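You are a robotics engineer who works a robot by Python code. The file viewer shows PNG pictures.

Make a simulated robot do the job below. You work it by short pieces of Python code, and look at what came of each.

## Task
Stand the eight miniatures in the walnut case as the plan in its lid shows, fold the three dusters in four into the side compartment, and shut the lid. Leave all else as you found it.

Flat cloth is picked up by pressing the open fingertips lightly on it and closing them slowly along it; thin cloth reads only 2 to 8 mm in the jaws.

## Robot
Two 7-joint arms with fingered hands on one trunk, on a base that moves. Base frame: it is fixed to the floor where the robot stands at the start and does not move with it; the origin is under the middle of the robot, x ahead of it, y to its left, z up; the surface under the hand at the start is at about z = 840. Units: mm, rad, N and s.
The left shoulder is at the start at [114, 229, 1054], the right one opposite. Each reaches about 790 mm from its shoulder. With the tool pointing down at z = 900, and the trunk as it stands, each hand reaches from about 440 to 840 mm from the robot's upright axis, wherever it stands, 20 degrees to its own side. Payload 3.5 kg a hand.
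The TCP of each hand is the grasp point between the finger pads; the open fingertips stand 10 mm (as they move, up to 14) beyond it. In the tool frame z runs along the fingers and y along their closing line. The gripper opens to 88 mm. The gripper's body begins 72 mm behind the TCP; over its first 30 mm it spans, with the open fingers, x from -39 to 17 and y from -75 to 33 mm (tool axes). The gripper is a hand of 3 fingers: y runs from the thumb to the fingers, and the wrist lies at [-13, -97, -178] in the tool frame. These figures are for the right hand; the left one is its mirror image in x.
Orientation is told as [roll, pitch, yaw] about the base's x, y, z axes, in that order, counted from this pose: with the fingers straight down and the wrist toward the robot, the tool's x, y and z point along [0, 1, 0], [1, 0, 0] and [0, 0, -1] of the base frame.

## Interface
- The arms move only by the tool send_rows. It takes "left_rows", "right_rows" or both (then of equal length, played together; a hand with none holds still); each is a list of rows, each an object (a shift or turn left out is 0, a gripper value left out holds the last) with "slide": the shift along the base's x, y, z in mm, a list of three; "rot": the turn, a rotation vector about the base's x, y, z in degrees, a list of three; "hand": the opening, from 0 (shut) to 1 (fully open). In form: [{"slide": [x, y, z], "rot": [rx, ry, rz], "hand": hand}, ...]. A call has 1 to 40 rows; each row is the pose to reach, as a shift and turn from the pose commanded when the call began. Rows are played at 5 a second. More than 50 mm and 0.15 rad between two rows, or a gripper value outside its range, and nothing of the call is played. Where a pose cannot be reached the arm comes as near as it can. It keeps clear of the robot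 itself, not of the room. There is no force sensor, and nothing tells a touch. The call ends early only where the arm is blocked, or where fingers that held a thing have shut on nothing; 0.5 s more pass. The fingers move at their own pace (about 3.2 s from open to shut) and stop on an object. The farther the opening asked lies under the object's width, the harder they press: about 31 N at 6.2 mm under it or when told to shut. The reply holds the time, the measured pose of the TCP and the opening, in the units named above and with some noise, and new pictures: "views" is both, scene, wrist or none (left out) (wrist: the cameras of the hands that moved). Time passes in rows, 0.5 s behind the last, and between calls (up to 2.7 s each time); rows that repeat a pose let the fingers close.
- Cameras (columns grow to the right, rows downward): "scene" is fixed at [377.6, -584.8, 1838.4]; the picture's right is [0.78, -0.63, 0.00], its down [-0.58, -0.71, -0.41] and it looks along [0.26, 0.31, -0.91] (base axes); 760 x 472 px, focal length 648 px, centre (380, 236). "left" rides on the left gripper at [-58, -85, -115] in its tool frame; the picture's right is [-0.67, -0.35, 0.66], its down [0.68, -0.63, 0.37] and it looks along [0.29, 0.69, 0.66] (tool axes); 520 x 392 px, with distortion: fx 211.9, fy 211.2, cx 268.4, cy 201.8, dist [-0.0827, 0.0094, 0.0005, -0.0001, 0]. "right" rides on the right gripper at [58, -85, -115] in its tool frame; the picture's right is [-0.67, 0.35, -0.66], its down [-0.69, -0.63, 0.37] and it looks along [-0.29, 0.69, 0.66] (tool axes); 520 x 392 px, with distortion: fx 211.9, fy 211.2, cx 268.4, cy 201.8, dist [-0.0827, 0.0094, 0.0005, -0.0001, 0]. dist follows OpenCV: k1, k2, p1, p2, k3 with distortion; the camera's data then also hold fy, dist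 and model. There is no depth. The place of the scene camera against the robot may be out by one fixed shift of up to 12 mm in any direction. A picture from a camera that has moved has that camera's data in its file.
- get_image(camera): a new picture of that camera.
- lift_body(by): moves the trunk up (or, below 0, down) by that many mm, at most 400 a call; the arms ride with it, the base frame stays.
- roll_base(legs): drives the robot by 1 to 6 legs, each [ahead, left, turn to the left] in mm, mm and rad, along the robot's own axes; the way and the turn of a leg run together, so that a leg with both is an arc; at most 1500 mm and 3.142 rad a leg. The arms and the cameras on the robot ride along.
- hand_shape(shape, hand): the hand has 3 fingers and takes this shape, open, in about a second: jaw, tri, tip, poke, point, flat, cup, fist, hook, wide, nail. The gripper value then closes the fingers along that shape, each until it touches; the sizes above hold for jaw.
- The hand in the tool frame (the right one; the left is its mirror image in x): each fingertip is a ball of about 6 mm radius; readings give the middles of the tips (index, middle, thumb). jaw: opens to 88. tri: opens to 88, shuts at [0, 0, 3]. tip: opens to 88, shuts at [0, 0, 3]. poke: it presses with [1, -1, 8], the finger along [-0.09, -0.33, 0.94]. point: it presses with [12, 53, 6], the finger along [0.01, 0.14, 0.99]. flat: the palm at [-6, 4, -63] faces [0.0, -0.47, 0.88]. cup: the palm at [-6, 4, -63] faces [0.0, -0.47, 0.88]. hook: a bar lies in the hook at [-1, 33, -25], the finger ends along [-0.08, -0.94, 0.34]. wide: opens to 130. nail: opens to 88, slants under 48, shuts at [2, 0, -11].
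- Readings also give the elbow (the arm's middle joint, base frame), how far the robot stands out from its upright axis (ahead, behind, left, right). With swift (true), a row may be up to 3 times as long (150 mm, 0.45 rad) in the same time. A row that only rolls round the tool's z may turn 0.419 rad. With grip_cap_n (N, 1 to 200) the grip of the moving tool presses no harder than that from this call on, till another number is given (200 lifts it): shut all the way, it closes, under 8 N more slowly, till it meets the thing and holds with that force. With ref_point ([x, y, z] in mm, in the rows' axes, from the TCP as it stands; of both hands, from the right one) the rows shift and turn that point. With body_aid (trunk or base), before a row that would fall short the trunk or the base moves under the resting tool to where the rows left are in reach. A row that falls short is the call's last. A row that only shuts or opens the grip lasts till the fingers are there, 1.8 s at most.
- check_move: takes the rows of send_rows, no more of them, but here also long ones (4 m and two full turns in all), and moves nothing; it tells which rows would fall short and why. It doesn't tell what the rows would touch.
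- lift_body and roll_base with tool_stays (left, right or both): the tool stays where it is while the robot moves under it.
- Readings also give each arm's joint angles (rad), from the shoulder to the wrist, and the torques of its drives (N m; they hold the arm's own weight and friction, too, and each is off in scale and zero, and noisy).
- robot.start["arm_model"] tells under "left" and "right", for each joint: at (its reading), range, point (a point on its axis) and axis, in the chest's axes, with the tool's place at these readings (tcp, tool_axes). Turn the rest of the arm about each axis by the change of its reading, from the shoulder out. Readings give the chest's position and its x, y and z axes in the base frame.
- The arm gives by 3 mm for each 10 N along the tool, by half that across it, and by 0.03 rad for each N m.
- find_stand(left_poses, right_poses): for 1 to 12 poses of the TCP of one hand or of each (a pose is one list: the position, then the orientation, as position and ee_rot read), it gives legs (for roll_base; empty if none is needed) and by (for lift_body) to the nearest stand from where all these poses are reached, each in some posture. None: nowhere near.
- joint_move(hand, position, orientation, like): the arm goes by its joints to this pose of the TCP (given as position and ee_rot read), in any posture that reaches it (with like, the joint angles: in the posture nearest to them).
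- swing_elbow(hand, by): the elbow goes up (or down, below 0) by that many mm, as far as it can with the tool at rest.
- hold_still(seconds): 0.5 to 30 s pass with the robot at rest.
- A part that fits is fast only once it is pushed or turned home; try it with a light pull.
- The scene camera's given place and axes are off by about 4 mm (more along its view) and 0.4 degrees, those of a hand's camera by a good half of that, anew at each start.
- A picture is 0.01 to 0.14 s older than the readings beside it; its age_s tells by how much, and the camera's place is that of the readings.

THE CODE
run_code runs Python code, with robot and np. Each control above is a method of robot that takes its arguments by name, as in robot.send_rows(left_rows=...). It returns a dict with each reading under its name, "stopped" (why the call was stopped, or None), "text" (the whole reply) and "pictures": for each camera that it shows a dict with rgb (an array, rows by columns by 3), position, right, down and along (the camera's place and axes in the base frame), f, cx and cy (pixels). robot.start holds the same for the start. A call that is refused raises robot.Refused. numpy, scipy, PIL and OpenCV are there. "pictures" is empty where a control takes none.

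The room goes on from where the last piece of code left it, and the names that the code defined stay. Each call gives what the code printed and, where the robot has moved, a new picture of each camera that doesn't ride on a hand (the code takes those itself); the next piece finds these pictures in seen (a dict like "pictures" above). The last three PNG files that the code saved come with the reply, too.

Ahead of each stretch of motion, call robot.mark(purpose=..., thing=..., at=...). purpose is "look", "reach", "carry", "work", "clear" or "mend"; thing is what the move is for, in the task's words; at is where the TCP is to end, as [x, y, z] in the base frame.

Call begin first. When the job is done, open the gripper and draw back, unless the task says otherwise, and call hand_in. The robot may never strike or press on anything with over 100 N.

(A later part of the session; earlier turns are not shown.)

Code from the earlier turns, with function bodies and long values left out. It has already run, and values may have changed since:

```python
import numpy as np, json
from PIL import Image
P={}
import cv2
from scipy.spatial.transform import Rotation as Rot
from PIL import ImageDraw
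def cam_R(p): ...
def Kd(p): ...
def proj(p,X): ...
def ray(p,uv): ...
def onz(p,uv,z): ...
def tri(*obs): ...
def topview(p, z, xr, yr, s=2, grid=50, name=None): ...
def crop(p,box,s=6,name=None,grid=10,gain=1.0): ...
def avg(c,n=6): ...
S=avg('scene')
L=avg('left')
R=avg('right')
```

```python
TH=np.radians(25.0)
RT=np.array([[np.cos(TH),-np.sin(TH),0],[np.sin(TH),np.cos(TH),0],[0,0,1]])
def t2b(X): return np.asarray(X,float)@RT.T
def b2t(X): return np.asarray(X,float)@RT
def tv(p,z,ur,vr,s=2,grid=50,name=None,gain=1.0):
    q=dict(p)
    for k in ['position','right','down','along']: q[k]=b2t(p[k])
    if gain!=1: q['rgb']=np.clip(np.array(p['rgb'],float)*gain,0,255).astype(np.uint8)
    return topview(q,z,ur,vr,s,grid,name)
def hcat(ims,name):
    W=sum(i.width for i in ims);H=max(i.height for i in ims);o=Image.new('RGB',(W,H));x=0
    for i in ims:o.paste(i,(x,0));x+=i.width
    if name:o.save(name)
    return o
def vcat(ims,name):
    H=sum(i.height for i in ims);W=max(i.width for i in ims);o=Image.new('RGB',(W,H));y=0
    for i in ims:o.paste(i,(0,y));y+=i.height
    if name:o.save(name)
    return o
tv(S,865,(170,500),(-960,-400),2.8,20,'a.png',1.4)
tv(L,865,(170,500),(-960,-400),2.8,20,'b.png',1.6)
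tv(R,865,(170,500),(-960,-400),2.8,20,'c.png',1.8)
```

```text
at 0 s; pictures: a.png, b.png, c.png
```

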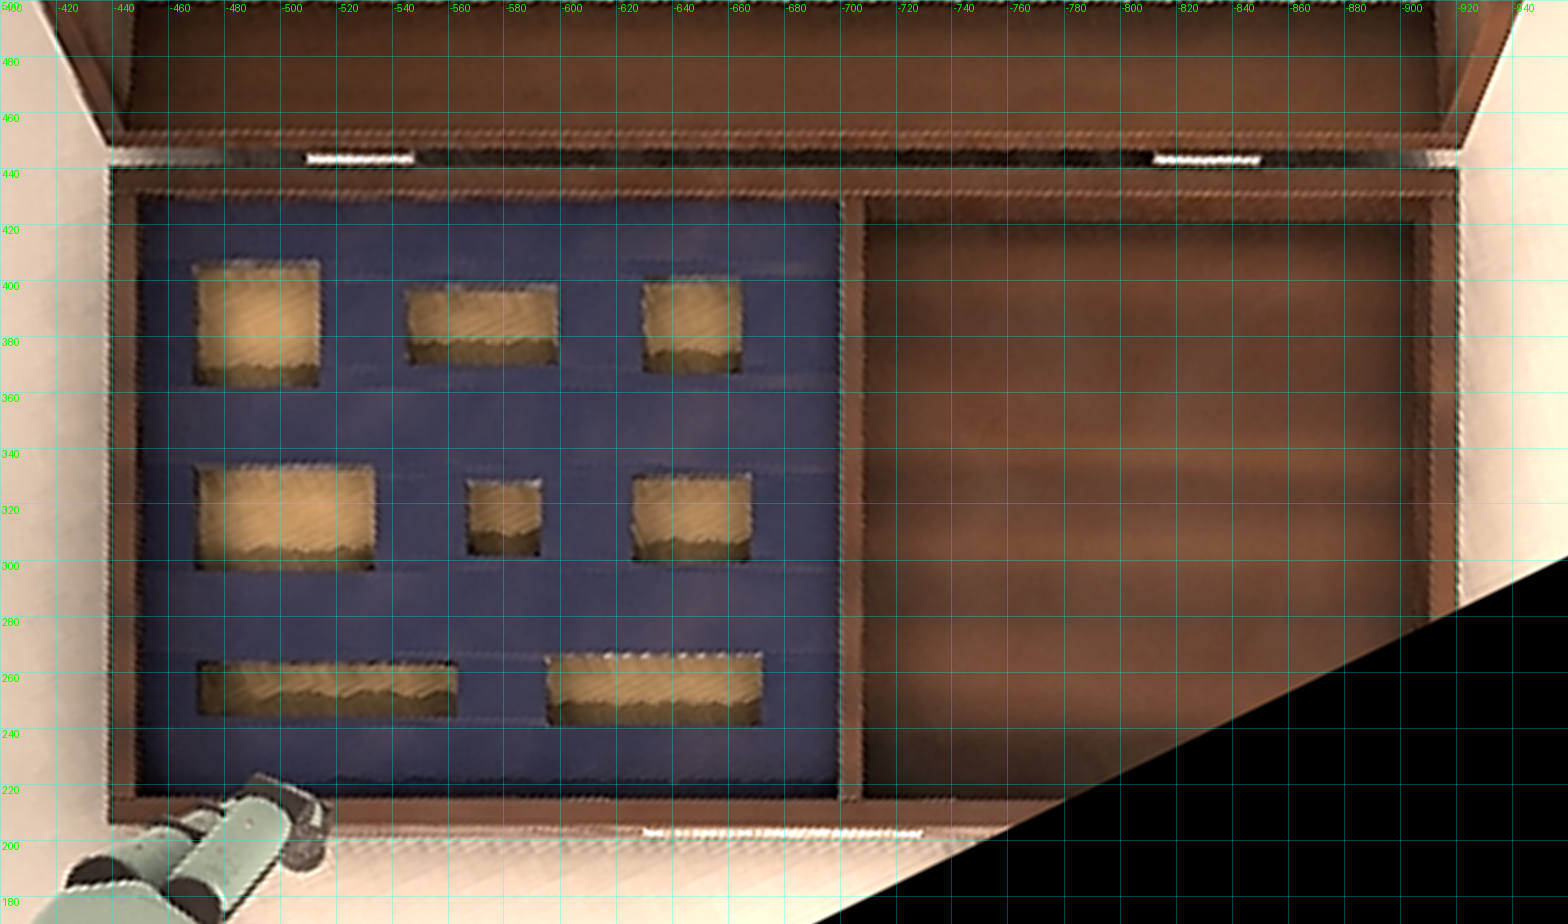

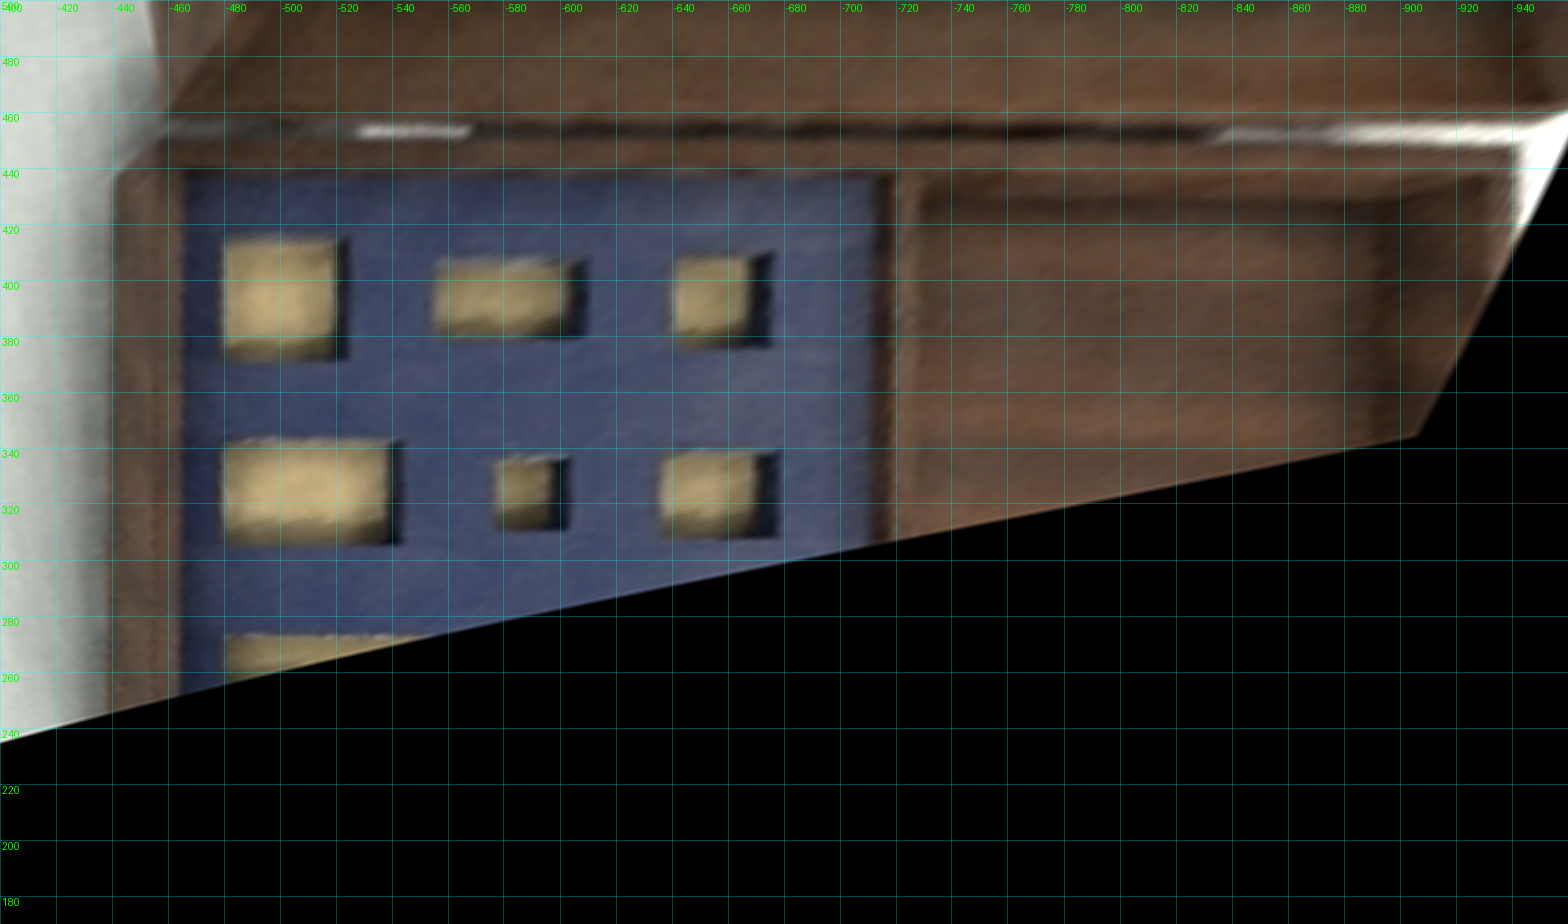

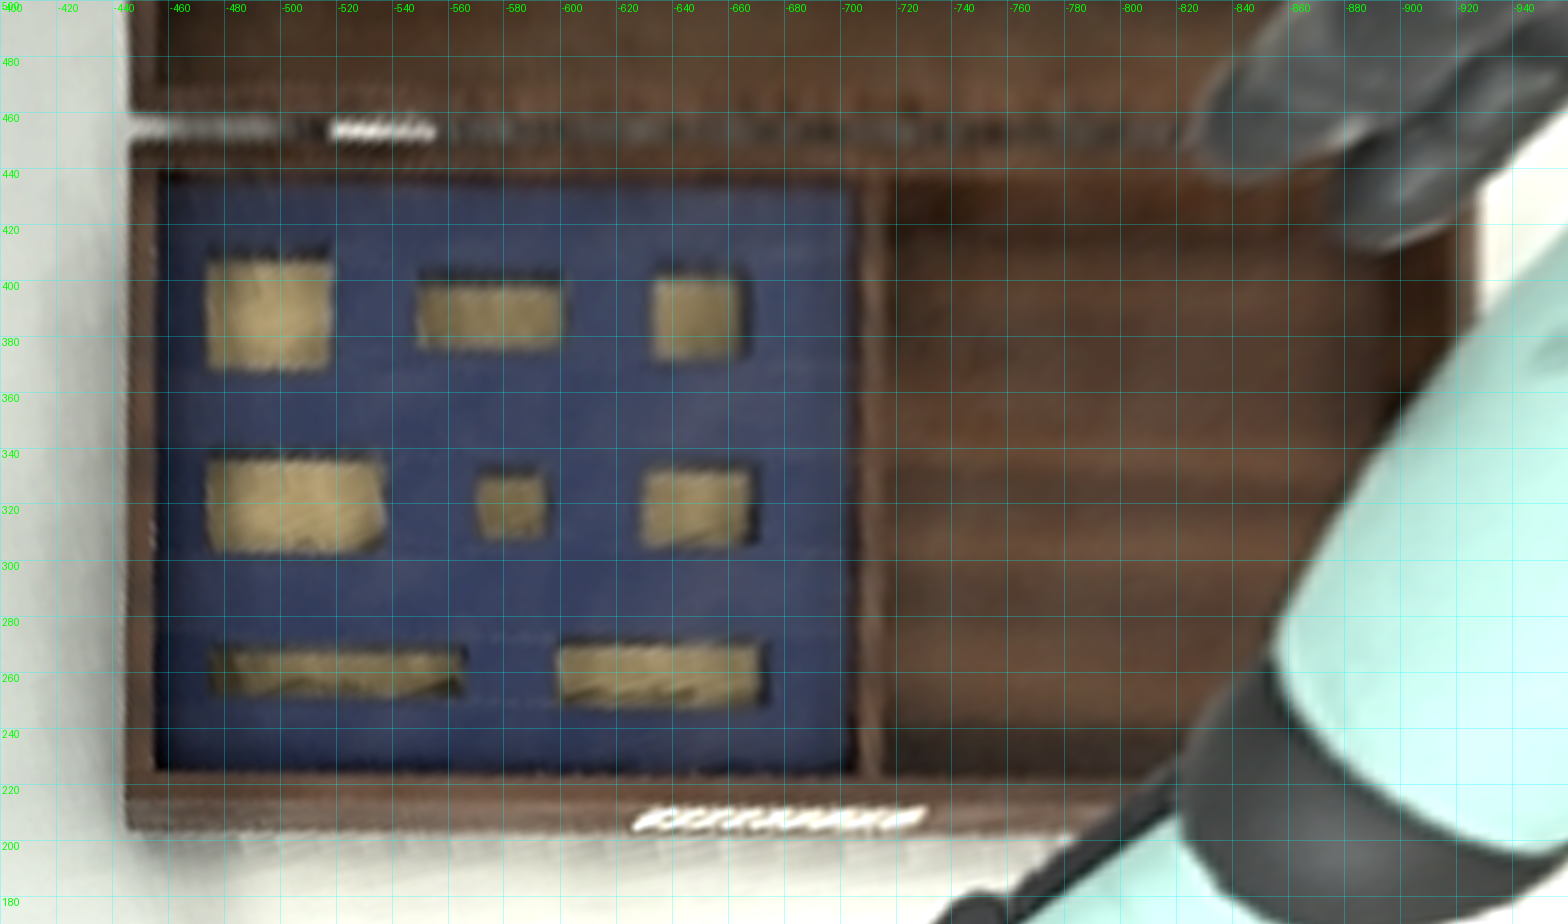

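```python
import time
def cp(box,s,pts): return np.array(pts,float)/s+np.array(box[:2])-0.5
bS=(90,0);bL=(180,140);bR=(30,10)
def show(n,p,b,pts,z=840):
    X=b2t(onz(p,cp(b,5,pts),z)); d=np.diff(X,axis=0)
    print(n,X[:,:2].round(1).tolist(),np.linalg.norm(d,axis=1).round(1),np.degrees(np.arctan2(d[:,1],d[:,0])).round(1))
show('barn S',S,bS,[(1004,917),(1177,949),(1199,866)])
show('barn R',R,bR,[(346,431),(484,479),(497,425)])
show('barn L',L,bL,[(738,378),(815,393),(843,280)])
show('dove S',S,bS,[(746,733),(838,724)])
show('dove R',R,bR,[(97,261),(185,274)])
show('dove L',L,bL,[(665,589),(665,523)])
show('foun S',S,bS,[(751,531),(848,579),(909,500)])
show('stab S',S,bS,[(1122,556),(1181,543)])
show('stab R',R,bR,[(364,146),(406,240),(454,244)])
show('inn S',S,bS,[(247,562),(296,619),(386,560)])
show('inn L',L,bL,[(496,967),(546,931),(512,861)])
show('bridge L',L,bL,[(603,246),(685,125)])
show('bridge R',R,bR,[(549,300),(686,399)])
# plinth height
for a,b in [((746,733),(741,709)),((838,724),(833,700)),((848,579),(843,556))]:
    X=onz(S,cp(bS,5,a),840); print([round(float(np.linalg.norm(proj(S,X+[0,0,h])-cp(bS,5,b))),1) for h in (12,14,16,18,20,22)])
AM=robot.start['arm_model']
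def fk(side,q,full=False):
    m=AM[side];Rr=np.eye(3);t=np.zeros(3);pts=[];axs=[]
    for i in range(7):
        p=np.array(m['point'][i]);a=np.array(m['axis'][i]);a=a/np.linalg.norm(a)
        pts.append(Rr@p+t);axs.append(Rr@a)
        Ri=Rot.from_rotvec(a*(q[i]-m['at'][i])).as_matrix()
        t=t+Rr@(p-Ri@p);Rr=Rr@Ri
    tcp=Rr@np.array(m['tcp'])+t; T=Rr@np.array(m['tool_axes']).T
    return (tcp,T,np.array(pts),np.array(axs)) if full else (tcp,T)
R0=np.array([[0,1,0],[1,0,0],[0,0,-1.]]).T
def ori(yaw,pitch=0,roll=0): # degrees; pitch about own left axis first
    return Rot.from_euler('xyz',[roll,pitch,yaw],degrees=True).as_matrix()@R0
def rpy(M): return Rot.from_matrix(M@R0.T).as_euler('xyz')
def ee2R(e): return Rot.from_euler('xyz',e).as_matrix()@R0
st=robot.start
C=np.array(st['chest axes']).T;c0=np.array(st['chest position'])
for s in ['left','right']:
    t,T,pts,_=fk(s,st[s+'_joint angles'],True); print(C@t+c0,(C@T).round(2),(pts@C.T+c0).round(0))
print([m for m in dir(robot) if not m.startswith('_')])
```

```text
barn S [[515.3, -310.2], [530.6, -370.5], [563.2, -361.9]] [62.2 33.7] [-75.7  14.7]
barn R [[518.9, -316.4], [533.1, -375.9], [572.4, -367.3]] [61.2 40.2] [-76.6  12.3]
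barn L [[568.6, -312.3], [525.7, -319.7], [539.4, -378.0]] [43.6 59.9] [-170.1  -76.8]
dove S [[540.2, -190.3], [558.0, -218.1]] [32.9] [-57.4]
dove R [[542.4, -198.6], [561.6, -225.3]] [32.9] [-54.2]
dove L [[550.8, -199.8], [568.3, -228.6]] [33.7] [-58.6]
foun S [[615.9, -146.9], [613.3, -189.9], [653.6, -192.5]] [43.  40.3] [-93.5  -3.8]
stab S [[666.3, -275.5], [680.9, -292.3]] [22.3] [-49.1]
stab R [[717.8, -236.5], [665.6, -281.8], [684.0, -299.8]] [69.1 25.7] [-139.   -44.3]
inn S [[522.8, 12.7], [509.9, -17.6], [546.0, -32.8]] [33.  39.1] [-113.   -22.8]
inn L [[535.7, 4.6], [521.1, -27.8], [556.1, -41.0]] [35.5 37.4] [-114.2  -20.6]
bridge L [[694.7, -355.7], [680.0, -441.9]] [87.5] [-99.6]
bridge R [[684.9, -353.0], [671.9, -440.4]] [88.3] [-98.4]
[1.3, 0.8, 0.8, 1.2, 1.8, 2.4]
[1.2, 0.7, 0.6, 1.0, 1.6, 2.2]
[0.8, 0.4, 0.7, 1.3, 2.0, 2.6]
[ 426.95652934  -59.45385604 1198.79212048] [[-0.  1.  0.]
 [ 1.  0. -0.]
 [-0.  0. -1.]] [[  96.  173. 1022.]
 [ 114.  229. 1054.]
 [ 171.  237. 1124.]
 [ 304.  226. 1290.]
 [ 324.  143. 1333.]
 [ 329.  -47. 1376.]
 [ 363.  -47. 1332.]]
[ 339.90853577 -441.42191072 1213.45539187] [[-0.  1.  0.]
 [ 1.  0.  0.]
 [ 0.  0. -1.]] [[  96. -173. 1022.]
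 [  83. -238. 1033.]
 [  90. -325. 1058.]
 [ 117. -519. 1141.]
 [ 159. -517. 1227.]
 [ 243. -454. 1391.]
 [ 276. -454. 1347.]]
['Refused', 'start']
at 0 s; pictures: none, as the robot has not moved
```

```python
from scipy.optimize import least_squares
def poseT(u,v,z,psi,pitch=0,roll=0):
    return list(t2b([u,v,z]))+list(rpy(ori(psi+25,pitch,roll)))
G={'barn':(540,-342,865,13.5),'dove':(565,-202,868,33),'foun':(636,-175,865,-3.5),'stab':(700,-268,865,-49),'bridge':(690,-399,865,-9),'inn':(537,-17,868,68),'chap':(528,150,868,45)}
K={'foun':(389,-495,875,0),'chap':(389,-575,875,0),'dove':(389,-650,875,0),'barn':(320,-505,875,0),'light':(320,-583,875,0),'inn':(320,-650,875,0),'bridge':(259,-520,875,0),'stab':(259,-637,875,0)}
for n,g in list(G.items())+list(K.items()):
    r=robot.find_stand(right_poses=[poseT(*g)]); print(n,g,r['text'][:200].replace('\n',' | '))
r=robot.find_stand(right_poses=[poseT(*g) for g in G.values()]+[poseT(*K[k]) for k in ['foun','dove','bridge','stab']]); print(r['text'])
```

```text
barn (540, -342, 865, 13.5) legs: [] | by: -100.0
dove (565, -202, 868, 33) legs: [[0.0, 0.0, 0.262]] | by: 0.0
foun (636, -175, 865, -3.5) legs: [[75.0, 0.0, 0.0], [0.0, 0.0, 0.524]] | by: 100.0
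stab (700, -268, 865, -49) legs: [[0.0, 0.0, 1.047]] | by: 100.0
bridge (690, -399, 865, -9) legs: [[150.0, -150.0, 0.0], [0.0, 0.0, 0.524]] | by: 100.0
inn (537, -17, 868, 68) legs: [[0.0, 0.0, 0.262]] | by: 0.0
chap (528, 150, 868, 45) legs: [[-150.0, 150.0, 0.0], [0.0, 0.0, 0.524]] | by: 0.0
foun (389, -495, 875, 0) legs: [] | by: 0.0
chap (389, -575, 875, 0) legs: [] | by: 0.0
dove (389, -650, 875, 0) legs: [[0.0, -150.0, 0.0]] | by: 0.0
barn (320, -505, 875, 0) legs: [] | by: 0.0
light (320, -583, 875, 0) legs: [] | by: 0.0
inn (320, -650, 875, 0) legs: [] | by: -100.0
bridge (259, -520, 875, 0) legs: [] | by: 0.0
stab (259, -637, 875, 0) legs: [] | by: 0.0
legs: [[0.0, -75.0, 0.0], [0.0, 0.0, 1.047]]
by: 0.0
at 0 s; pictures: scene
```

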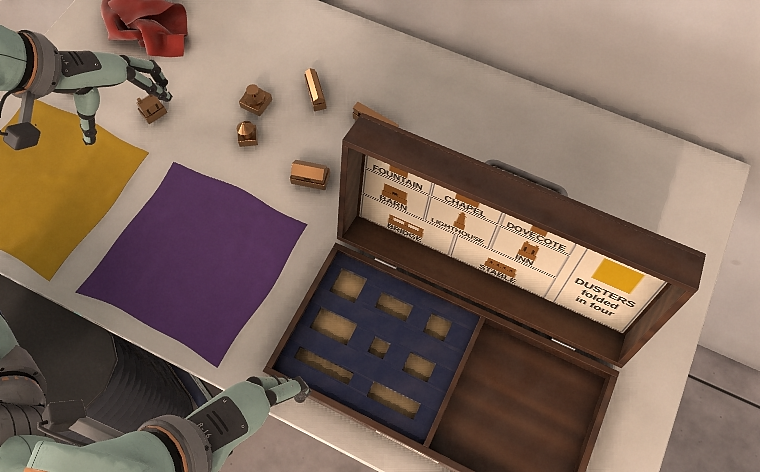

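```python
def _skew(a): return np.array([[0,-a[2],a[1]],[a[2],0,-a[0]],[-a[1],a[0],0]])
_AM={}
for s in ['left','right']:
    m=AM[s];A=np.array(m['axis']);A/=np.linalg.norm(A,axis=1,keepdims=True)
    U,_,Vt=np.linalg.svd(np.array(m['tool_axes']).T)
    _AM[s]=(np.array(m['point']),A,[_skew(a) for a in A],[_skew(a)@_skew(a) for a in A],np.array(m['at']),np.array(m['tcp']),U@Vt,np.array(m['range']))
I3=np.eye(3)
def fk(side,q):
    Pn,A,K1,K2,at,tcp,T0,_=_AM[side];Rr=I3;t=np.zeros(3);pts=np.zeros((7,3));axs=np.zeros((7,3))
    for i in range(7):
        pts[i]=Rr@Pn[i]+t;axs[i]=Rr@A[i];a=q[i]-at[i]
        Ri=I3+np.sin(a)*K1[i]+(1-np.cos(a))*K2[i]
        t=t+Rr@(Pn[i]-Ri@Pn[i]);Rr=Rr@Ri
    return Rr@tcp+t,Rr@T0,pts,axs
def rlog(M): return cv2.Rodrigues(M)[0].ravel()
def ik(side,pos,T,q0,it=60,null=0.3):
    lim=_AM[side][7];q=np.array(q0,float);mid=lim.mean(1);half=(lim[:,1]-lim[:,0])/2
    for k in range(it):
        t,Tc,pts,axs=fk(side,q)
        e=np.r_[(pos-t)/300,rlog(T@Tc.T)]
        J=np.r_[np.cross(axs,t-pts).T/300,axs.T]
        n=np.linalg.norm(e)
        if n<1e-3 and k>it//3: break
        if n>0.3:e*=0.3/n
        x=(q-mid)/half; W=1/(1+ 20*np.abs(x)**16)
        JW=J*W; Ji=JW.T@np.linalg.inv(JW@J.T+1e-3*np.eye(6))
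        g=-null*x**7*(k<it*0.6)
        q=np.clip(q+Ji@e+(np.eye(7)-Ji@J)@g,lim[:,0]+.01,lim[:,1]-.01)
    t,Tc,pts,axs=fk(side,q)
    err=np.linalg.norm(pos-t)+300*np.linalg.norm(rlog(T@Tc.T))
    return q,err,np.min(np.minimum(q-lim[:,0],lim[:,1]-q)),pts
def Rz(a): return Rot.from_euler('z',a,degrees=True).as_matrix()
Cb=np.array(st['chest axes']).T; cb=np.array(st['chest position'])-np.r_[st['robot x, y, heading'][:2],0]
def chest(u,v,h,dz=0): # stand in table frame
    return t2b([u,v,0])+Rz(h+25)@cb+[0,0,dz], Rz(h+25)@Cb
def ikT(side,g,stand,q0,**k):
    c,Cm=chest(*stand); pos=t2b(g[:3]);T=ori(g[3]+25,*g[4:])
    q,e,m,pts=ik(side,Cm.T@(pos-c),Cm.T@T,q0,**k)
    return q,e,m,b2t(pts@Cm.T+c)
rng=np.random.default_rng(0)
def allik(side,g,stand,n=40):
    lim=_AM[side][7];out=[]
    for i in range(n):
        q,e,m,pts=ikT(side,g,stand,rng.uniform(lim[:,0],lim[:,1]),it=100)
        if e<2 and not any(np.abs(q-o[0]).max()<0.5 for o in out): out.append((q,m,pts))
    return sorted(out,key=lambda o:-o[1])
stand=(-30,-70,30)
for n,g in [('barn',G['barn']),('inn',G['inn']),('Kdove',K['dove'])]:
    print(n)
    for q,m,pts in allik('right',g,stand): print('  ',q.round(2),round(m,2),pts[3].round(0))
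```

```text
barn
   [-0.23  0.97  0.98  2.2   1.72 -1.87  0.9 ] 0.31 [ 233. -492.  892.]
   [2.56 0.76 2.13 2.21 1.53 1.24 0.54] 0.3 [ 418. -172. 1242.]
   [ 2.27  0.59  2.04  2.22 -0.67 -1.66 -1.63] 0.29 [ 451. -119. 1169.]
   [2.19 0.56 2.01 2.23 1.45 1.76 0.5 ] 0.29 [ 456. -110. 1149.]
   [-0.17  0.94  0.98  2.2  -2.67  1.94  2.79] 0.2 [ 239. -484.  879.]
   [-1.    1.3   1.17  2.17 -2.11  1.06 -2.88] 0.12 [ 205. -528. 1065.]
   [ 1.34  2.49 -1.57  2.24  1.63 -0.51  0.68] 0.07 [ 215. -473. 1180.]
inn
   [ 0.83  1.24 -0.26  2.09  1.78 -1.52  0.64] 0.42 [ 435. -372.  952.]
   [ 1.7   1.64 -1.45  2.13  1.76 -0.84  0.5 ] 0.39 [ 430. -380. 1105.]
   [ 0.77  1.   -0.06  2.09 -2.52  1.85  2.67] 0.33 [ 428. -338.  891.]
   [-0.66  2.3   0.79  1.98  2.   -0.52  0.26] 0.27 [ 404. -349. 1167.]
   [ 2.35 -0.24  2.22  2.11  1.39  1.97  0.45] 0.16 [ 298.   68. 1112.]
   [0.83 0.43 0.28 2.09 2.74 2.77 1.73] 0.09 [ 393. -211.  804.]
   [-0.35  2.52  0.34  2.   -0.71  0.26  2.72] 0.04 [ 386. -302. 1220.]
Kdove
   [2.15 1.6  1.78 1.5  1.13 1.91 0.38] 0.79 [ 395. -408. 1137.]
   [ 2.27  1.61  1.7   1.5  -0.85 -1.85 -1.57] 0.7 [ 389. -409. 1147.]
   [-0.72  0.71  1.54  1.59 -2.18  1.74  2.13] 0.43 [  80. -507.  938.]
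   [-0.72  0.71  1.53  1.59  2.04 -1.74  0.06] 0.43 [  79. -507.  939.]
   [-0.44  2.25 -1.71  1.59  1.06  1.65  0.51] 0.31 [ 360. -410. 1171.]
   [-0.27  2.26 -1.8   1.59 -1.18 -1.58 -1.66] 0.3 [ 350. -412. 1181.]
at 0 s; pictures: none, as the robot has not moved
```

```python
def row(cur_p,cur_R,p,Rm,hand=None):
    r={'slide':[float(x) for x in (np.array(p)-cur_p)],'rot':[float(x) for x in np.degrees(rlog(Rm@cur_R.T))]}
    if hand is not None:r['hand']=float(hand)
    return r
lp=np.array(st['left_position']);lR=ee2R(st['left_ee_rot'])
rows=[row(lp,lR,t2b([565,-202,1000]),ori(25+33)),row(lp,lR,t2b([565,-202,868]),ori(25+33))]
r=robot.check_move(left_rows=rows); print({k:v for k,v in r.items() if k!='pictures'})
rows=[row(lp,lR,t2b([565,-202,1000]),ori(25-57)),row(lp,lR,t2b([565,-202,868]),ori(25-57))]
r=robot.check_move(left_rows=rows); print({k:v for k,v in r.items() if k!='pictures'})
GL=dict(G);GL['dove']=(565,-202,868,-57);GL['inn']=(537,-17,868,68)
r=robot.find_stand(left_poses=[poseT(*g) for g in GL.values()]+[poseT(*K[k]) for k in ['foun','dove','bridge','stab']]); print(r['text'])
stand=(-120,-380,-10)
for n,g in [('barn',G['barn']),('inn',G['inn']),('bridge',G['bridge']),('Kdove',K['dove']),('Kbridge',K['bridge'])]:
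    print(n)
    for q,m,pts in allik('left',g,stand): print('  ',q.round(2),round(m,2),pts[3].round(0))
```

```text
{'stopped': None, 'text': 'every row is in reach\nleft fingertips at the last pose, as now bent (base frame): [[626.0, 96.0, 867.0], [615.0, 104.0, 866.0], [570.0, 15.0, 868.0]]', 'every row is in reach': '', 'left fingertips at the last pose, as now bent (base frame)': [[626.0, 96.0, 867.0], [615.0, 104.0, 866.0], [570.0, 15.0, 868.0]]}
{'stopped': None, 'text': 'every row is in reach\nleft fingertips at the last pose, as now bent (base frame): [[635.0, 27.0, 867.0], [643.0, 38.0, 866.0], [554.0, 83.0, 868.0]]', 'every row is in reach': '', 'left fingertips at the last pose, as now bent (base frame)': [[635.0, 27.0, 867.0], [643.0, 38.0, 866.0], [554.0, 83.0, 868.0]]}
legs: [[75.0, -300.0, 0.0], [0.0, 0.0, -0.262]]
by: 0.0
barn
   [ 2.    0.94 -1.67  1.65  1.6  -1.54  2.12] 0.87 [ 327.  -99. 1114.]
   [ 2.18  0.9  -1.94  1.64 -2.25  1.34 -1.79] 0.61 [ 318. -118. 1153.]
   [ 1.18 -0.12  0.2   1.62  0.33 -2.32  1.2 ] 0.29 [ 244. -289.  845.]
   [ 1.19 -0.16  0.26  1.62  1.74  2.27  2.61] 0.24 [ 239. -301.  848.]
   [ 1.31  0.61 -0.59  1.63  2.73  2.36 -2.87] 0.13 [ 319. -123.  922.]
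inn
   [ 1.27  0.13  0.84  1.58 -0.27 -2.15  1.17] 0.53 [ 292. -217.  871.]
   [ 1.93  1.46 -1.78  1.59  1.79 -1.8   2.49] 0.51 [ 249.   39. 1117.]
   [ 2.09  1.44 -2.01  1.59 -2.36  1.69 -1.7 ] 0.5 [ 250.   29. 1136.]
   [ 1.67 -0.07  1.43  1.59 -0.99 -1.53  0.71] 0.33 [ 301. -302.  959.]
   [1.15 0.27 0.63 1.57 1.42 2.41 2.77] 0.23 [ 286. -170.  854.]
   [ 1.04  1.15 -0.37  1.57  2.64  2.64 -2.68] 0.22 [253.  37. 958.]
   [ 2.33  0.18  2.39  1.58  0.62  0.65 -2.75] 0.18 [ 298. -289. 1151.]
   [-0.93  2.47  0.92  1.39  1.92 -1.56  2.35] 0.09 [ 239.    0. 1144.]
   [-0.93  2.48  0.91  1.39 -2.14  1.55 -1.7 ] 0.09 [ 239.   -0. 1145.]
bridge
   [ 1.9   0.12  1.53  0.2  -1.01 -1.13  0.43] 0.16 [ 326. -272. 1042.]
   [ 1.84  0.29 -0.83  0.19  1.24 -1.18  0.66] 0.16 [ 326. -272. 1041.]
   [ 1.82  0.24 -0.27  0.19  0.72 -1.22  0.62] 0.16 [ 326. -272. 1042.]
   [1.9  0.12 1.5  0.2  1.55 1.13 2.95] 0.05 [ 326. -272. 1042.]
Kdove
   [ 2.26  0.06 -1.68  1.09  1.88 -1.61  2.22] 0.46 [ 265. -359. 1118.]
   [ 2.32  0.05 -1.77  1.09 -2.09  1.53 -1.84] 0.45 [ 257. -363. 1131.]
   [ 1.73 -0.11 -0.84  1.08  1.25 -2.29  2.21] 0.29 [ 266. -361.  977.]
   [ 1.67 -0.17 -0.74  1.08  2.55  2.34 -2.71] 0.23 [ 256. -367.  962.]
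Kbridge
   [ 2.47  0.37 -1.73  2.03 -2.19  1.64 -1.28] 0.49 [ 267. -289. 1207.]
   [ 2.71  0.3  -1.92  2.02  1.95 -1.3   2.73] 0.26 [ 214. -309. 1254.]
at 0 s; pictures: scene
```

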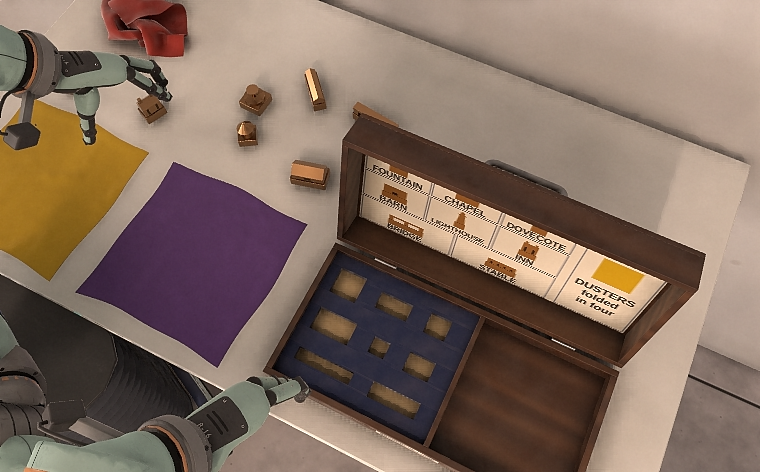

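```python
qL=np.array([2.2,0.7,-1.67,1.65,1.8,-1.6,2.2])
GL=dict(G);GL['chap']=(528,150,868,45)
tg=list(GL.values())+[K[k] for k in ['foun','dove','bridge','stab']]+[(259,-637,960,0),(259,-520,960,0)]
res=[]
t0=time.time()
for u in (-120,-80,-40):
  for v in (-420,-360,-300,-240):
    for h in (-45,-30,-15,0):
        o=[ikT('left',g,(u,v,h),qL,it=40) for g in tg]
        m=[x[2] if x[1]<3 else -x[1]/100 for x in o]
        res.append((min(m),u,v,h,np.round(m,2)))
res.sort(key=lambda r:-r[0])
for r in res[:10]:print(r)
print(time.time()-t0)
```

```text
(np.float64(0.23048988700152817), -120, -360, -15, array([0.8 , 0.72, 1.04, 0.36, 0.6 , 0.45, 0.65, 0.49, 0.53, 0.23, 0.38,
       0.36, 0.26]))
(np.float64(0.19935160232669347), -80, -300, -15, array([0.62, 0.49, 0.88, 0.81, 0.75, 0.2 , 0.55, 0.46, 0.25, 0.22, 0.24,
       0.32, 0.23]))
(np.float64(0.18051600823240088), -120, -300, -30, array([0.63, 0.56, 0.84, 0.67, 1.02, 0.3 , 0.25, 0.37, 0.59, 0.18, 0.37,
       0.34, 0.2 ]))
(np.float64(0.15668819222995856), -80, -360, -15, array([0.63, 0.59, 0.86, 0.74, 1.  , 0.35, 0.51, 0.4 , 0.52, 0.16, 0.3 ,
       0.29, 0.19]))
(np.float64(0.15409777641131273), -120, -420, -15, array([0.69, 0.75, 1.03, 0.34, 0.83, 0.63, 0.66, 0.44, 0.59, 0.15, 0.29,
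       0.3 , 0.24]))
(np.float64(0.12982342886216713), -40, -420, 0, array([0.66, 0.66, 0.96, 0.76, 0.91, 0.46, 0.81, 0.42, 0.37, 0.13, 0.25,
       0.25, 0.19]))
(np.float64(0.12624259549320022), -40, -360, 0, array([0.69, 0.58, 0.96, 0.72, 0.67, 0.31, 0.79, 0.47, 0.13, 0.2 , 0.14,
       0.23, 0.22]))
(np.float64(0.123528943349827), -120, -240, -30, array([0.6 , 0.46, 0.86, 0.75, 0.76, 0.12, 0.29, 0.44, 0.45, 0.26, 0.41,
       0.48, 0.26]))
(np.float64(0.1182872858742634), -80, -300, -30, array([0.48, 0.42, 0.64, 0.72, 1.03, 0.21, 0.15, 0.3 , 0.51, 0.12, 0.29,
       0.28, 0.14]))
(np.float64(0.09788189661874869), -120, -360, -30, array([0.51, 0.55, 0.75, 0.58, 1.05, 0.51, 0.26, 0.32, 0.49, 0.1 , 0.26,
       0.26, 0.16]))
1.7990009784698486
at 0 s; pictures: none, as the robot has not moved
```

```python
STATE=dict(st)
LOG=[]
def upd(r):
    for k,v in r.items():
        if k not in('pictures','text'): STATE[k]=v
    return r
def cur(side): return np.array(STATE[side+'_position'],float),ee2R(STATE[side+'_ee_rot'])
def rep(side=None):
    for s in ([side] if side else ['left','right']):
        p,Rm=cur(s); e=np.degrees(rpy(Rm)); 
        print(s,'T',b2t(p).round(1),'roll,pitch,psi',(e-[0,0,25]).round(1),'w',STATE[s+'_gripper_width'],'q',np.round(STATE[s+'_joint angles'],2),'elbT',b2t(STATE[s+'_elbow']).round(0))
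    print('t',STATE['time'],'stopped',STATE['stopped'])
def W(u,v,z,psi,pitch=0,roll=0,h=None,sp=None): return dict(p=t2b([u,v,z]),R=ori(psi+25,pitch,roll),h=h,sp=sp)
def mkpath(p0,Rm0,wps,v=42,w=0.125,blend=2.0):
    # piecewise-linear in row time, smoothed by a box filter so that corners are rounded and ends eased
    ps=[np.array(p0,float)];Rs=[Rm0];ts=[0];hs=[]
    for k in wps:
        d=np.linalg.norm(k['p']-ps[-1]);a=np.linalg.norm(rlog(k['R']@Rs[-1].T))
        ts.append(ts[-1]+max(d/(k.get('sp') or v),a/w,k.get('n',0),1e-3));ps.append(np.array(k['p'],float));Rs.append(k['R']);hs.append(k.get('h'))
    ts=np.array(ts);ps=np.array(ps);Tt=ts[-1]
    Q=Rot.from_matrix(np.array(Rs))
    from scipy.spatial.transform import Slerp
    sl=Slerp(ts,Q)
    n=int(np.ceil(Tt+blend));out=[]
    for i in range(1,n+1):
        tc=i*(Tt+blend)/n; tt=np.clip(tc-np.linspace(0,blend,21),0,Tt)
        p=np.array([np.interp(tt,ts,ps[:,j]).mean() for j in range(3)]);Rm=sl(tt).mean().as_matrix()
        seg=min(np.searchsorted(ts,max(tc-blend/2,1e-6))-1,len(hs)-1)
        h=None
        for j in range(seg+1):
            if hs[j] is not None:h=hs[j]
        out.append((p,Rm,h))
    return out
CMD={}
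def origin(side,usecmd): return CMD[side] if usecmd and side in CMD else cur(side)
def torows(side,path,usecmd=False):
    p0,Rm0=origin(side,usecmd); return [row(p0,Rm0,p,Rm,None if h is None else min(1,max(0,h/88))) for p,Rm,h in path]
def chk(side,wps,**k):
    p0,Rm0=cur(side); rows=[row(p0,Rm0,x['p'],x['R']) for x in wps]
    r=robot.check_move(**{side+'_rows':rows},**k); return r['text']
def play(paths,usecmd=False,**kw):
    n=max(len(p) for p in paths.values());r=None
    for s in paths: paths[s]=paths[s]+[paths[s][-1]]*(n-len(paths[s]))
    for i in range(0,n,40):
        a={s+'_rows':torows(s,p[i:i+40],usecmd or i>0) for s,p in paths.items()}
        r=upd(robot.send_rows(**a,**kw))
        for s,p in paths.items(): CMD[s]=p[i:i+40][-1][:2]
        if r['stopped'] or 'short' in r['text']:
            print('!!',r['text'][:600]); 
            for s in paths: CMD.pop(s,None)
            break
    LOG.append(r['text'])
    return r
def go(side,wps,usecmd=False,v=42,w=0.125,blend=2.0,**kw):
    p0,Rm0=origin(side,usecmd)
    r=play({side:mkpath(p0,Rm0,wps,v,w,blend)},usecmd,**kw); rep(side); return r
def mark(purpose,thing,T): robot.mark(purpose=purpose,thing=thing,at=[float(x) for x in t2b(T[:3]).round(1)])
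for psi in (-60,-30,0,30,60,90):
    print(psi,chk('left',[W(490,90,1040,psi/2),W(528,150,960,psi),W(528,150,868,psi)])[:230].replace('\n',' | '))
print('lid front top',b2t(tri((S,(342.3,139.5)),(R,(191.5,46.9)))[0]),'back top',b2t(tri((S,(361.3,113.5)),(R,(196,35.5)),(L,(303,101.5)))[0]))
print('lid bottom front',b2t(tri((S,(337.5,237.5)),(R,(146.8,131.7)),(L,(392,167)))[0]))
```

```text
-60 every row is in reach | left fingertips at the last pose, as now bent (base frame): [[451.0, 328.0, 867.0], [460.0, 339.0, 866.0], [373.0, 389.0, 868.0]]
-30 every row is in reach | left fingertips at the last pose, as now bent (base frame): [[462.0, 351.0, 867.0], [464.0, 365.0, 866.0], [364.0, 365.0, 868.0]]
0 every row is in reach | left fingertips at the last pose, as now bent (base frame): [[460.0, 377.0, 867.0], [455.0, 390.0, 866.0], [369.0, 339.0, 868.0]]
30 every row is in reach | left fingertips at the last pose, as now bent (base frame): [[446.0, 398.0, 867.0], [435.0, 406.0, 866.0], [385.0, 319.0, 868.0]]
60 left hand would fall short: row 2, 3 (row 2: joint 1, 7 at its end (1 is at the shoulder); short by 66.0 mm and 0.332 rad; another posture of the arm reaches the last pose; with body_aid the robot looks for a place from which the 
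90 left hand would fall short: row 1, 2, 3 (row 1: joint 1, 7 at its end (1 is at the shoulder); short by 53.0 mm and 0.175 rad; another posture of the arm reaches the last pose; with body_aid the robot looks for a place from which t
lid front top [ 489.58519992 -445.99379145 1103.1       ] back top [ 540.45228153 -445.9908759  1099.9       ]
lid bottom front [ 441.33419664 -446.7752532   893.5       ]
at 0 s; pictures: scene
```

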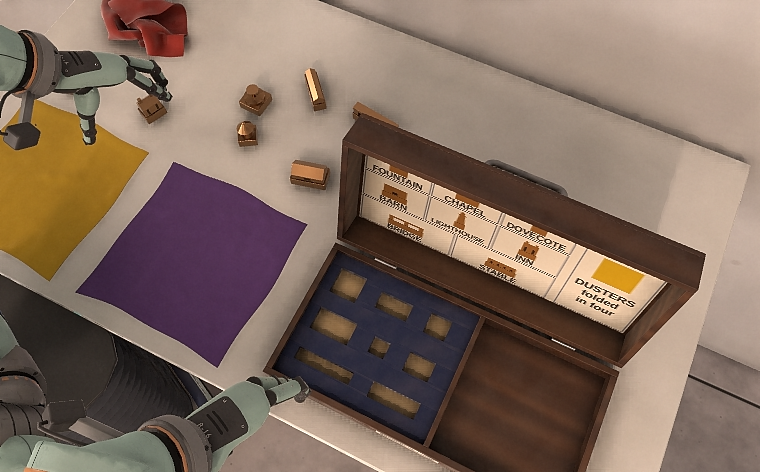

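```python
def base_now():
    x,y,h=STATE['robot x, y, heading']; T=b2t([x,y,0]); return T[0],T[1],np.degrees(h)-25
def leg_to(u,v,h):
    x,y,h0=STATE['robot x, y, heading']; d=t2b([u,v,0])-[x,y,0]; a=np.radians(h+25)-h0
    l=Rz(-np.degrees(h0+a/2))@d/np.sinc(a/2/np.pi)
    return [float(l[0]),float(l[1]),float(a)]
VIEWS=[('scene',S),('left',L),('right',R)]
lg=leg_to(-105,-345,-15);print(lg)
mark('reach','miniatures',[297,-512,1196])
r=upd(robot.roll_base(legs=[lg]));print(r['text']);print(base_now());rep()
CMD.clear()
L1=avg('left',4);R1=avg('right',4);S1=avg('scene',4)
def big(p,name,s=2,gain=1.0): return crop(p,(0,0,p['rgb'].shape[1],p['rgb'].shape[0]),s,name,50,gain)
big(L1,'a.png');big(R1,'b.png')
```

```text
[20.80877824121029, -356.56994254569605, 0.17453292519943295]
time: 2.7
left_position: [486.8, -344.8, 1195.8]
left_ee_rot: [0.003, 0.002, 0.178]
left_gripper_width: 87.7
left_shape: jaw
left_fingertips: [[-5.7, 49.2, 1.4], [9.2, 49.6, 3.1], [0.6, -49.7, 1.3]]
left_joint angles: [2.723, 0.66, -1.326, 1.463, 2.543, -2.155, 2.162]
left_joint torques: [8.24, 5.96, 3.18, -2.93, -0.35, -0.17, 0.07]
left_elbow: [311.0, -83.0, 1290.0]
right_position: [469.0, -735.7, 1209.6]
right_ee_rot: [0.005, 0.002, 0.178]
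right_gripper_width: 87.7
right_shape: jaw
right_fingertips: [[5.0, 48.4, 2.3], [-8.9, 50.4, 2.8], [0.5, -49.7, 0.8]]
right_joint angles: [-0.867, 1.854, 2.271, 1.614, -2.461, 2.655, 2.393]
right_joint torques: [1.83, 3.93, 3.34, -0.55, -0.15, -0.14, 0.07]
right_elbow: [259.0, -848.0, 1141.0]
trunk travel left (down, up): [-120.0, 335.0]
robot x, y, heading: [54.9, -358.0, 0.177]
stands out: [490.0, 240.0, 300.0, 580.0]
chest position: [112.8, -350.6, 1032.1]
chest axes: [[0.9409, 0.1696, -0.2933], [-0.1765, 0.9843, 0.003], [0.2892, 0.0489, 0.956]]
(np.float64(-101.54104019485833), np.float64(-347.65993032868505), np.float64(-14.85864702618443))
left T [ 295.5 -518.2 1195.8] roll,pitch,psi [  0.2   0.1 -14.8] w 87.7 q [ 2.72  0.66 -1.33  1.46  2.54 -2.15  2.16] elbT [ 247. -207. 1290.]
right T [ 114.1 -865.  1209.6] roll,pitch,psi [  0.3   0.1 -14.8] w 87.7 q [-0.87  1.85  2.27  1.61 -2.46  2.66  2.39] elbT [-124. -878. 1141.]
t 2.7 stopped None
at 3 s; pictures: scene, a.png, b.png
```

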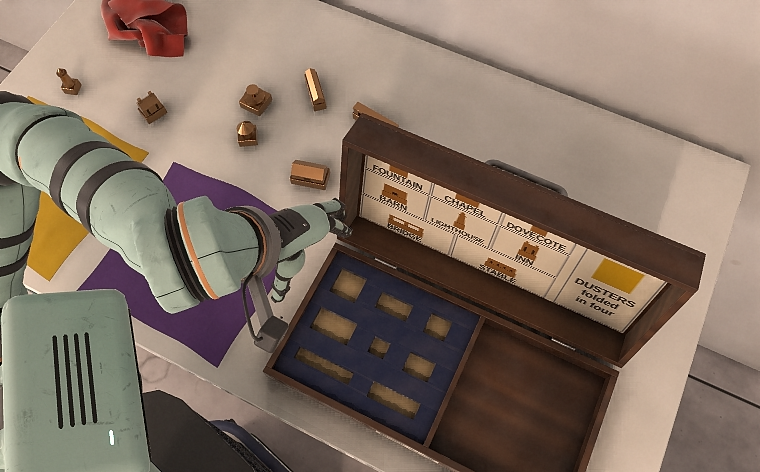

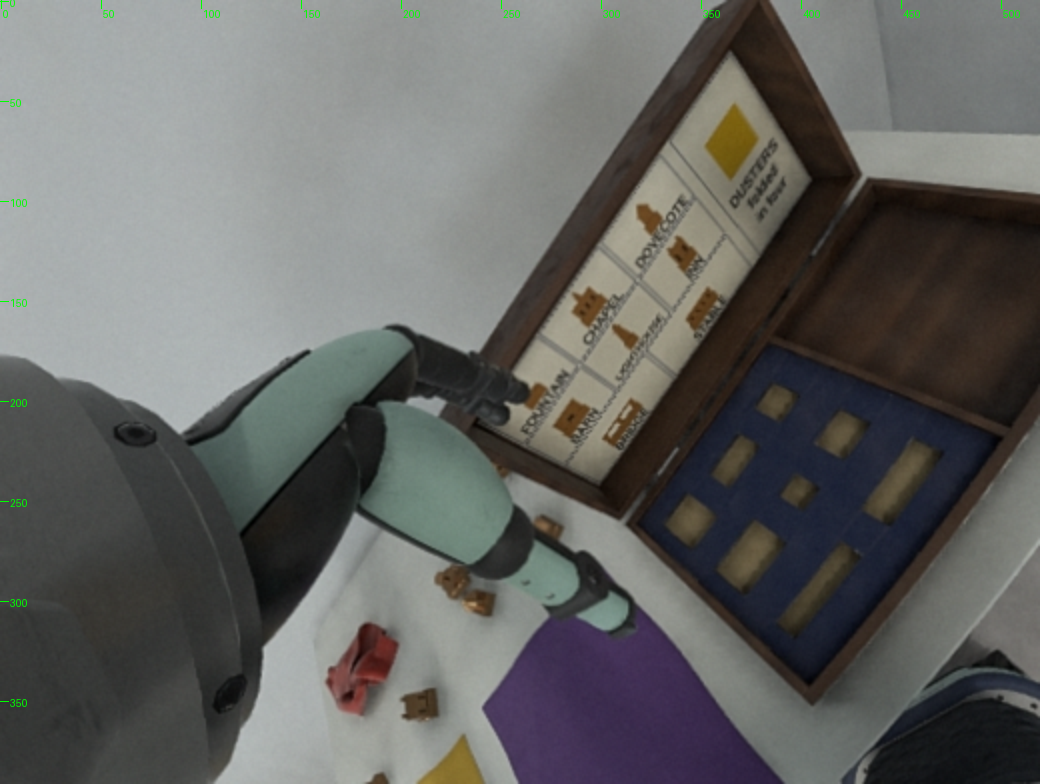

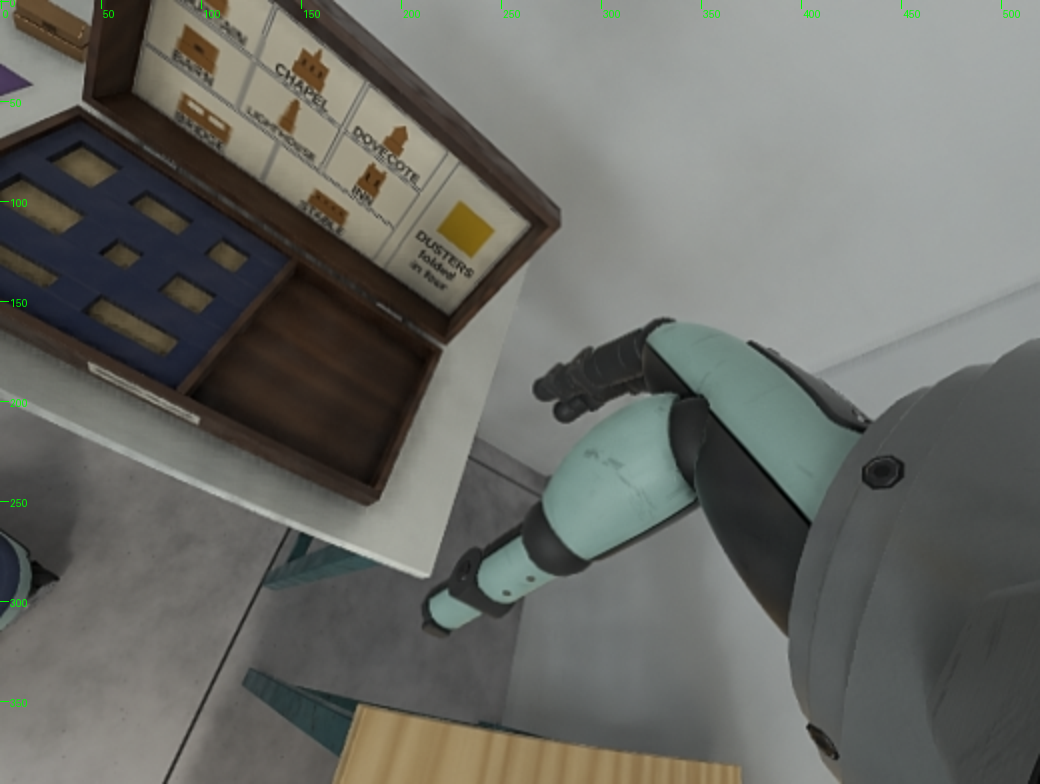

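```python
from scipy.ndimage import map_coordinates, gaussian_filter
def corr(p,d):
    q=dict(p);M=cam_R(p);U,_,Vt=np.linalg.svd(M);M=U@Vt
    q['position']=np.array(p['position'],float)+np.array(d[:3])@M
    M2=cv2.Rodrigues(np.array(d[3:6],float)/1000)[0].T@M
    q['right'],q['down'],q['along']=M2
    return q
CAL={'scene':np.zeros(6),'left':np.zeros(6),'right':np.zeros(6)}
def edge_find(F,a,b,sign,rng_=2.5,frac=0.7,n=2):
    # F feature image; a,b pixel ends; normal = left of a->b ; returns measured points
    t=(b-a);Ln=np.linalg.norm(t)
    if Ln<3 or min(a.min(),b.min())<2 or max(a[0],b[0])>F.shape[1]-3 or max(a[1],b[1])>F.shape[0]-3:return []
    t=t/Ln;nr=np.array([t[1],-t[0]]);out=[]
    s=np.arange(-rng_-1.5,rng_+1.51,0.1)
    for k in range(n):
        f0=(1-frac)/2+frac*k/n;f1=f0+frac/n
        fs=np.linspace(f0,f1,max(3,int(Ln*(f1-f0)*2)))
        pts=a+fs[:,None,None]*(b-a)+s[None,:,None]*nr
        pr=map_coordinates(F,[pts[...,1],pts[...,0]],order=3,prefilter=False).mean(0)
        g=np.gradient(pr,s); g=np.abs(g) if sign==0 else g*sign
        m=np.abs(s)<=rng_; i=np.argmax(np.where(m,g,-1e9))
        if abs(s[i])>=rng_-0.05 or g[i]<1.0:continue
        lo=i;hi=i
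        while lo>0 and g[lo-1]>0.7*g[i]:lo-=1
        while hi<len(s)-1 and g[hi+1]>0.7*g[i]:hi+=1
        w=g[lo:hi+1]-0.7*g[i];sm=(w*s[lo:hi+1]).sum()/w.sum()
        out.append(((f0+f1)/2,a+(f0+f1)/2*(b-a)+sm*nr,nr,g[i]))
    return out
PN=['foun','chap','dove','barn','light','inn','bridge','stab']
PK0=np.array([[384.3,-492,44.5,44.5],[383.8,-572.3,28.5,53.5],[383.8,-647.2,34.5,34.5],[315,-502,37.5,64],[314.8,-580.2,26.4,26.4],[314.8,-647,31.5,42.3],[254,-517,19.3,92.6],[253.5,-633.6,25,77]])
PK0[:,:2]-=[320,-570]
def rectpts(c,a,b,psi,z):
    M=Rz(psi)[:2,:2];q=np.array([[-a,-b],[a,-b],[a,b],[-a,b]])/2@M.T+np.array(c)
    return np.c_[q,np.full(4,z)]
CASE=np.array([325.,-574,0,870,858]) # u,v,psi,ztop,zfloor
PK=PK0.copy()
def pocket(i,case=None,pk=None,z=None):
    case=CASE if case is None else case;pk=PK if pk is None else pk
    c=case[:2]+Rz(case[2])[:2,:2]@pk[i,:2]
    return rectpts(c,pk[i,2],pk[i,3],case[2],case[3] if z is None else z)
def feat(p):
    a=np.array(p['rgb'],float);return a[...,0]-a[...,2]*0.9
def pocket_obs(cam,p,skip=(),rng_=2.5,pre=None):
    q=corr(p,CAL[cam]);F=feat(p);ob=[];cT=b2t(q['position'])
    sh=np.zeros(2) if pre is None else np.array(pre)
    for i in range(8):
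        if PN[i] in skip:continue
        top=pocket(i);cen=top.mean(0)
        for e in range(4):
            if (PN[i],e) in skip:continue
            m=(top[e]+top[(e+1)%4])/2; far=np.dot((m-cen)[:2],(m-cT)[:2])>0
            P_=pocket(i,z=CASE[4]) if far else top
            a,b=proj(q,t2b([P_[e],P_[(e+1)%4]]))+sh;c=proj(q,t2b(cen))+sh
            t=b-a;sg=1 if np.dot([t[1],-t[0]],c-a)>0 else -1
            for f,x,nr,g in edge_find(F,a,b,sg,rng_,0.55): ob.append((i,e,far,f,x,nr))
    return ob
def overlay(p,polys,box,s,name=None,gain=1.3,pts=()):
    im=crop(p,box,s,None,20,gain);d=ImageDraw.Draw(im,'RGBA')
    for poly in polys:
        col=(0,255,0,200)
        if isinstance(poly,tuple):poly,col=poly
        uv=(proj(p,t2b(poly))-box[:2]+.5)*s;d.line([tuple(x) for x in uv]+[tuple(uv[0])],fill=col)
    for x in pts:
        x=(np.array(x)-box[:2]+.5)*s;d.ellipse([x[0]-2,x[1]-2,x[0]+2,x[1]+2],fill=(255,0,255,255))
    if name:im.save(name)
    return im
PV=[('scene',S1,()),('left',L,('bridge','stab')),('right',R,()),('left',L1,()),('right',R1,('bridge','barn'))]
def fit_case(rng_=2.5,extra=None):
    global CASE,PK
    obs=[pocket_obs(c,p,sk,rng_) for c,p,sk in PV]
    def un(x): return x[:5],x[5:37].reshape(8,4),{'scene':x[37:43],'left':x[43:49],'right':x[49:55]}
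    def f(x):
        case,pk,cal=un(x);r=[]
        tops=[pocket(i,case,pk) for i in range(8)]
        for (c,p,sk),ob in zip(PV,obs):
            if not ob:continue
            X=np.array([tops[i][e]*(1-fr)+tops[i][(e+1)%4]*fr for i,e,far,fr,_,_ in ob]);X[[o[2] for o in ob],2]=case[4]
            uv=proj(corr(p,cal[c]),t2b(X))
            r.append(((uv-np.array([o[4] for o in ob]))*np.array([o[5] for o in ob])).sum(1)/0.4)
        r.append(((pk-PK0)/1.0).ravel())
        r.append(cal['scene']/[6,6,8,5,5,5]);r.append(cal['left']/[1.5,1.5,1.5,3,3,3]);r.append(cal['right']/[1.5,1.5,1.5,3,3,3])
        if extra:r.append(extra(case,pk,cal))
        return np.concatenate(r)
    x0=np.r_[CASE,PK.ravel(),CAL['scene'],CAL['left'],CAL['right']]
    o=least_squares(f,x0,loss='soft_l1');CASE,PK,c=un(o.x);CAL.update(c)
    sd=np.sqrt(np.diag(np.linalg.inv(o.jac.T@o.jac)))
    print('n',[len(x) for x in obs],'rms',np.sqrt(np.mean(o.fun**2)).round(2),'case',CASE.round(2),'sd',sd[:5].round(2));print({k:v.round(1) for k,v in CAL.items()})
    return obs
CAL['scene']=np.r_[cam_R(S1)@t2b([5,-4,0]),0,0,0]
for rg in (4,2.5,1.5):obs=fit_case(rg)
print(PK.round(1))
ims=[]
for (c,p,sk),ob in list(zip(PV,obs)):
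    q=corr(p,CAL[c]);cc=proj(q,t2b([CASE[0],CASE[1],870])).astype(int);box=(cc[0]-90,cc[1]-85,cc[0]+90,cc[1]+85)
    ims.append(overlay(q,[pocket(i) for i in range(8)],box,4,None,1.5,[o[4] for o in ob]))
hcat(ims[:2],'a.png');hcat(ims[2:4],'b.png')
```

```text
n [64, 48, 64, 64, 48] rms 0.39 case [ 3.2435e+02 -5.7400e+02 -3.9000e-01  8.7283e+02  8.6371e+02] sd [1.51 1.49 0.28 1.55 1.56]
{'scene': array([ 3.2, -1.1, 11.2,  0.4,  3.3,  5.1]), 'left': array([ 0.5,  0.8, -0. ,  1.2,  6.1,  2.3]), 'right': array([ 1.6,  0.5, -0.3,  1.3,  1.9,  2.8])}
n [64, 48, 64, 64, 48] rms 0.39 case [ 3.2430e+02 -5.7397e+02 -4.2000e-01  8.7277e+02  8.6369e+02] sd [1.5  1.47 0.28 1.53 1.54]
{'scene': array([ 3.3, -1.1, 11.3,  0.3,  3.2,  5.3]), 'left': array([ 0.4,  0.7, -0. ,  1. ,  6.2,  2.3]), 'right': array([ 1.5,  0.5, -0.2,  1.3,  2.1,  2.8])}
n [64, 48, 64, 64, 48] rms 0.39 case [ 3.2430e+02 -5.7397e+02 -4.2000e-01  8.7278e+02  8.6370e+02] sd [1.5  1.47 0.28 1.53 1.54]
{'scene': array([ 3.3, -1.1, 11.3,  0.3,  3.2,  5.3]), 'left': array([ 0.4,  0.7, -0. ,  1. ,  6.2,  2.3]), 'right': array([ 1.5,  0.5, -0.2,  1.3,  2.1,  2.8])}
[[ 63.   76.7  44.8  44.9]
 [ 63.   -2.2  28.8  54. ]
 [ 63.  -76.1  34.6  34.8]
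 [ -4.8  67.   38.   63.9]
 [ -4.9 -10.1  26.8  26.7]
 [ -5.2 -76.   31.8  41.9]
 [-64.9  52.   20.1  92. ]
 [-65.1 -62.9  25.8  75.9]]
at 3 s; pictures: a.png, b.png
```

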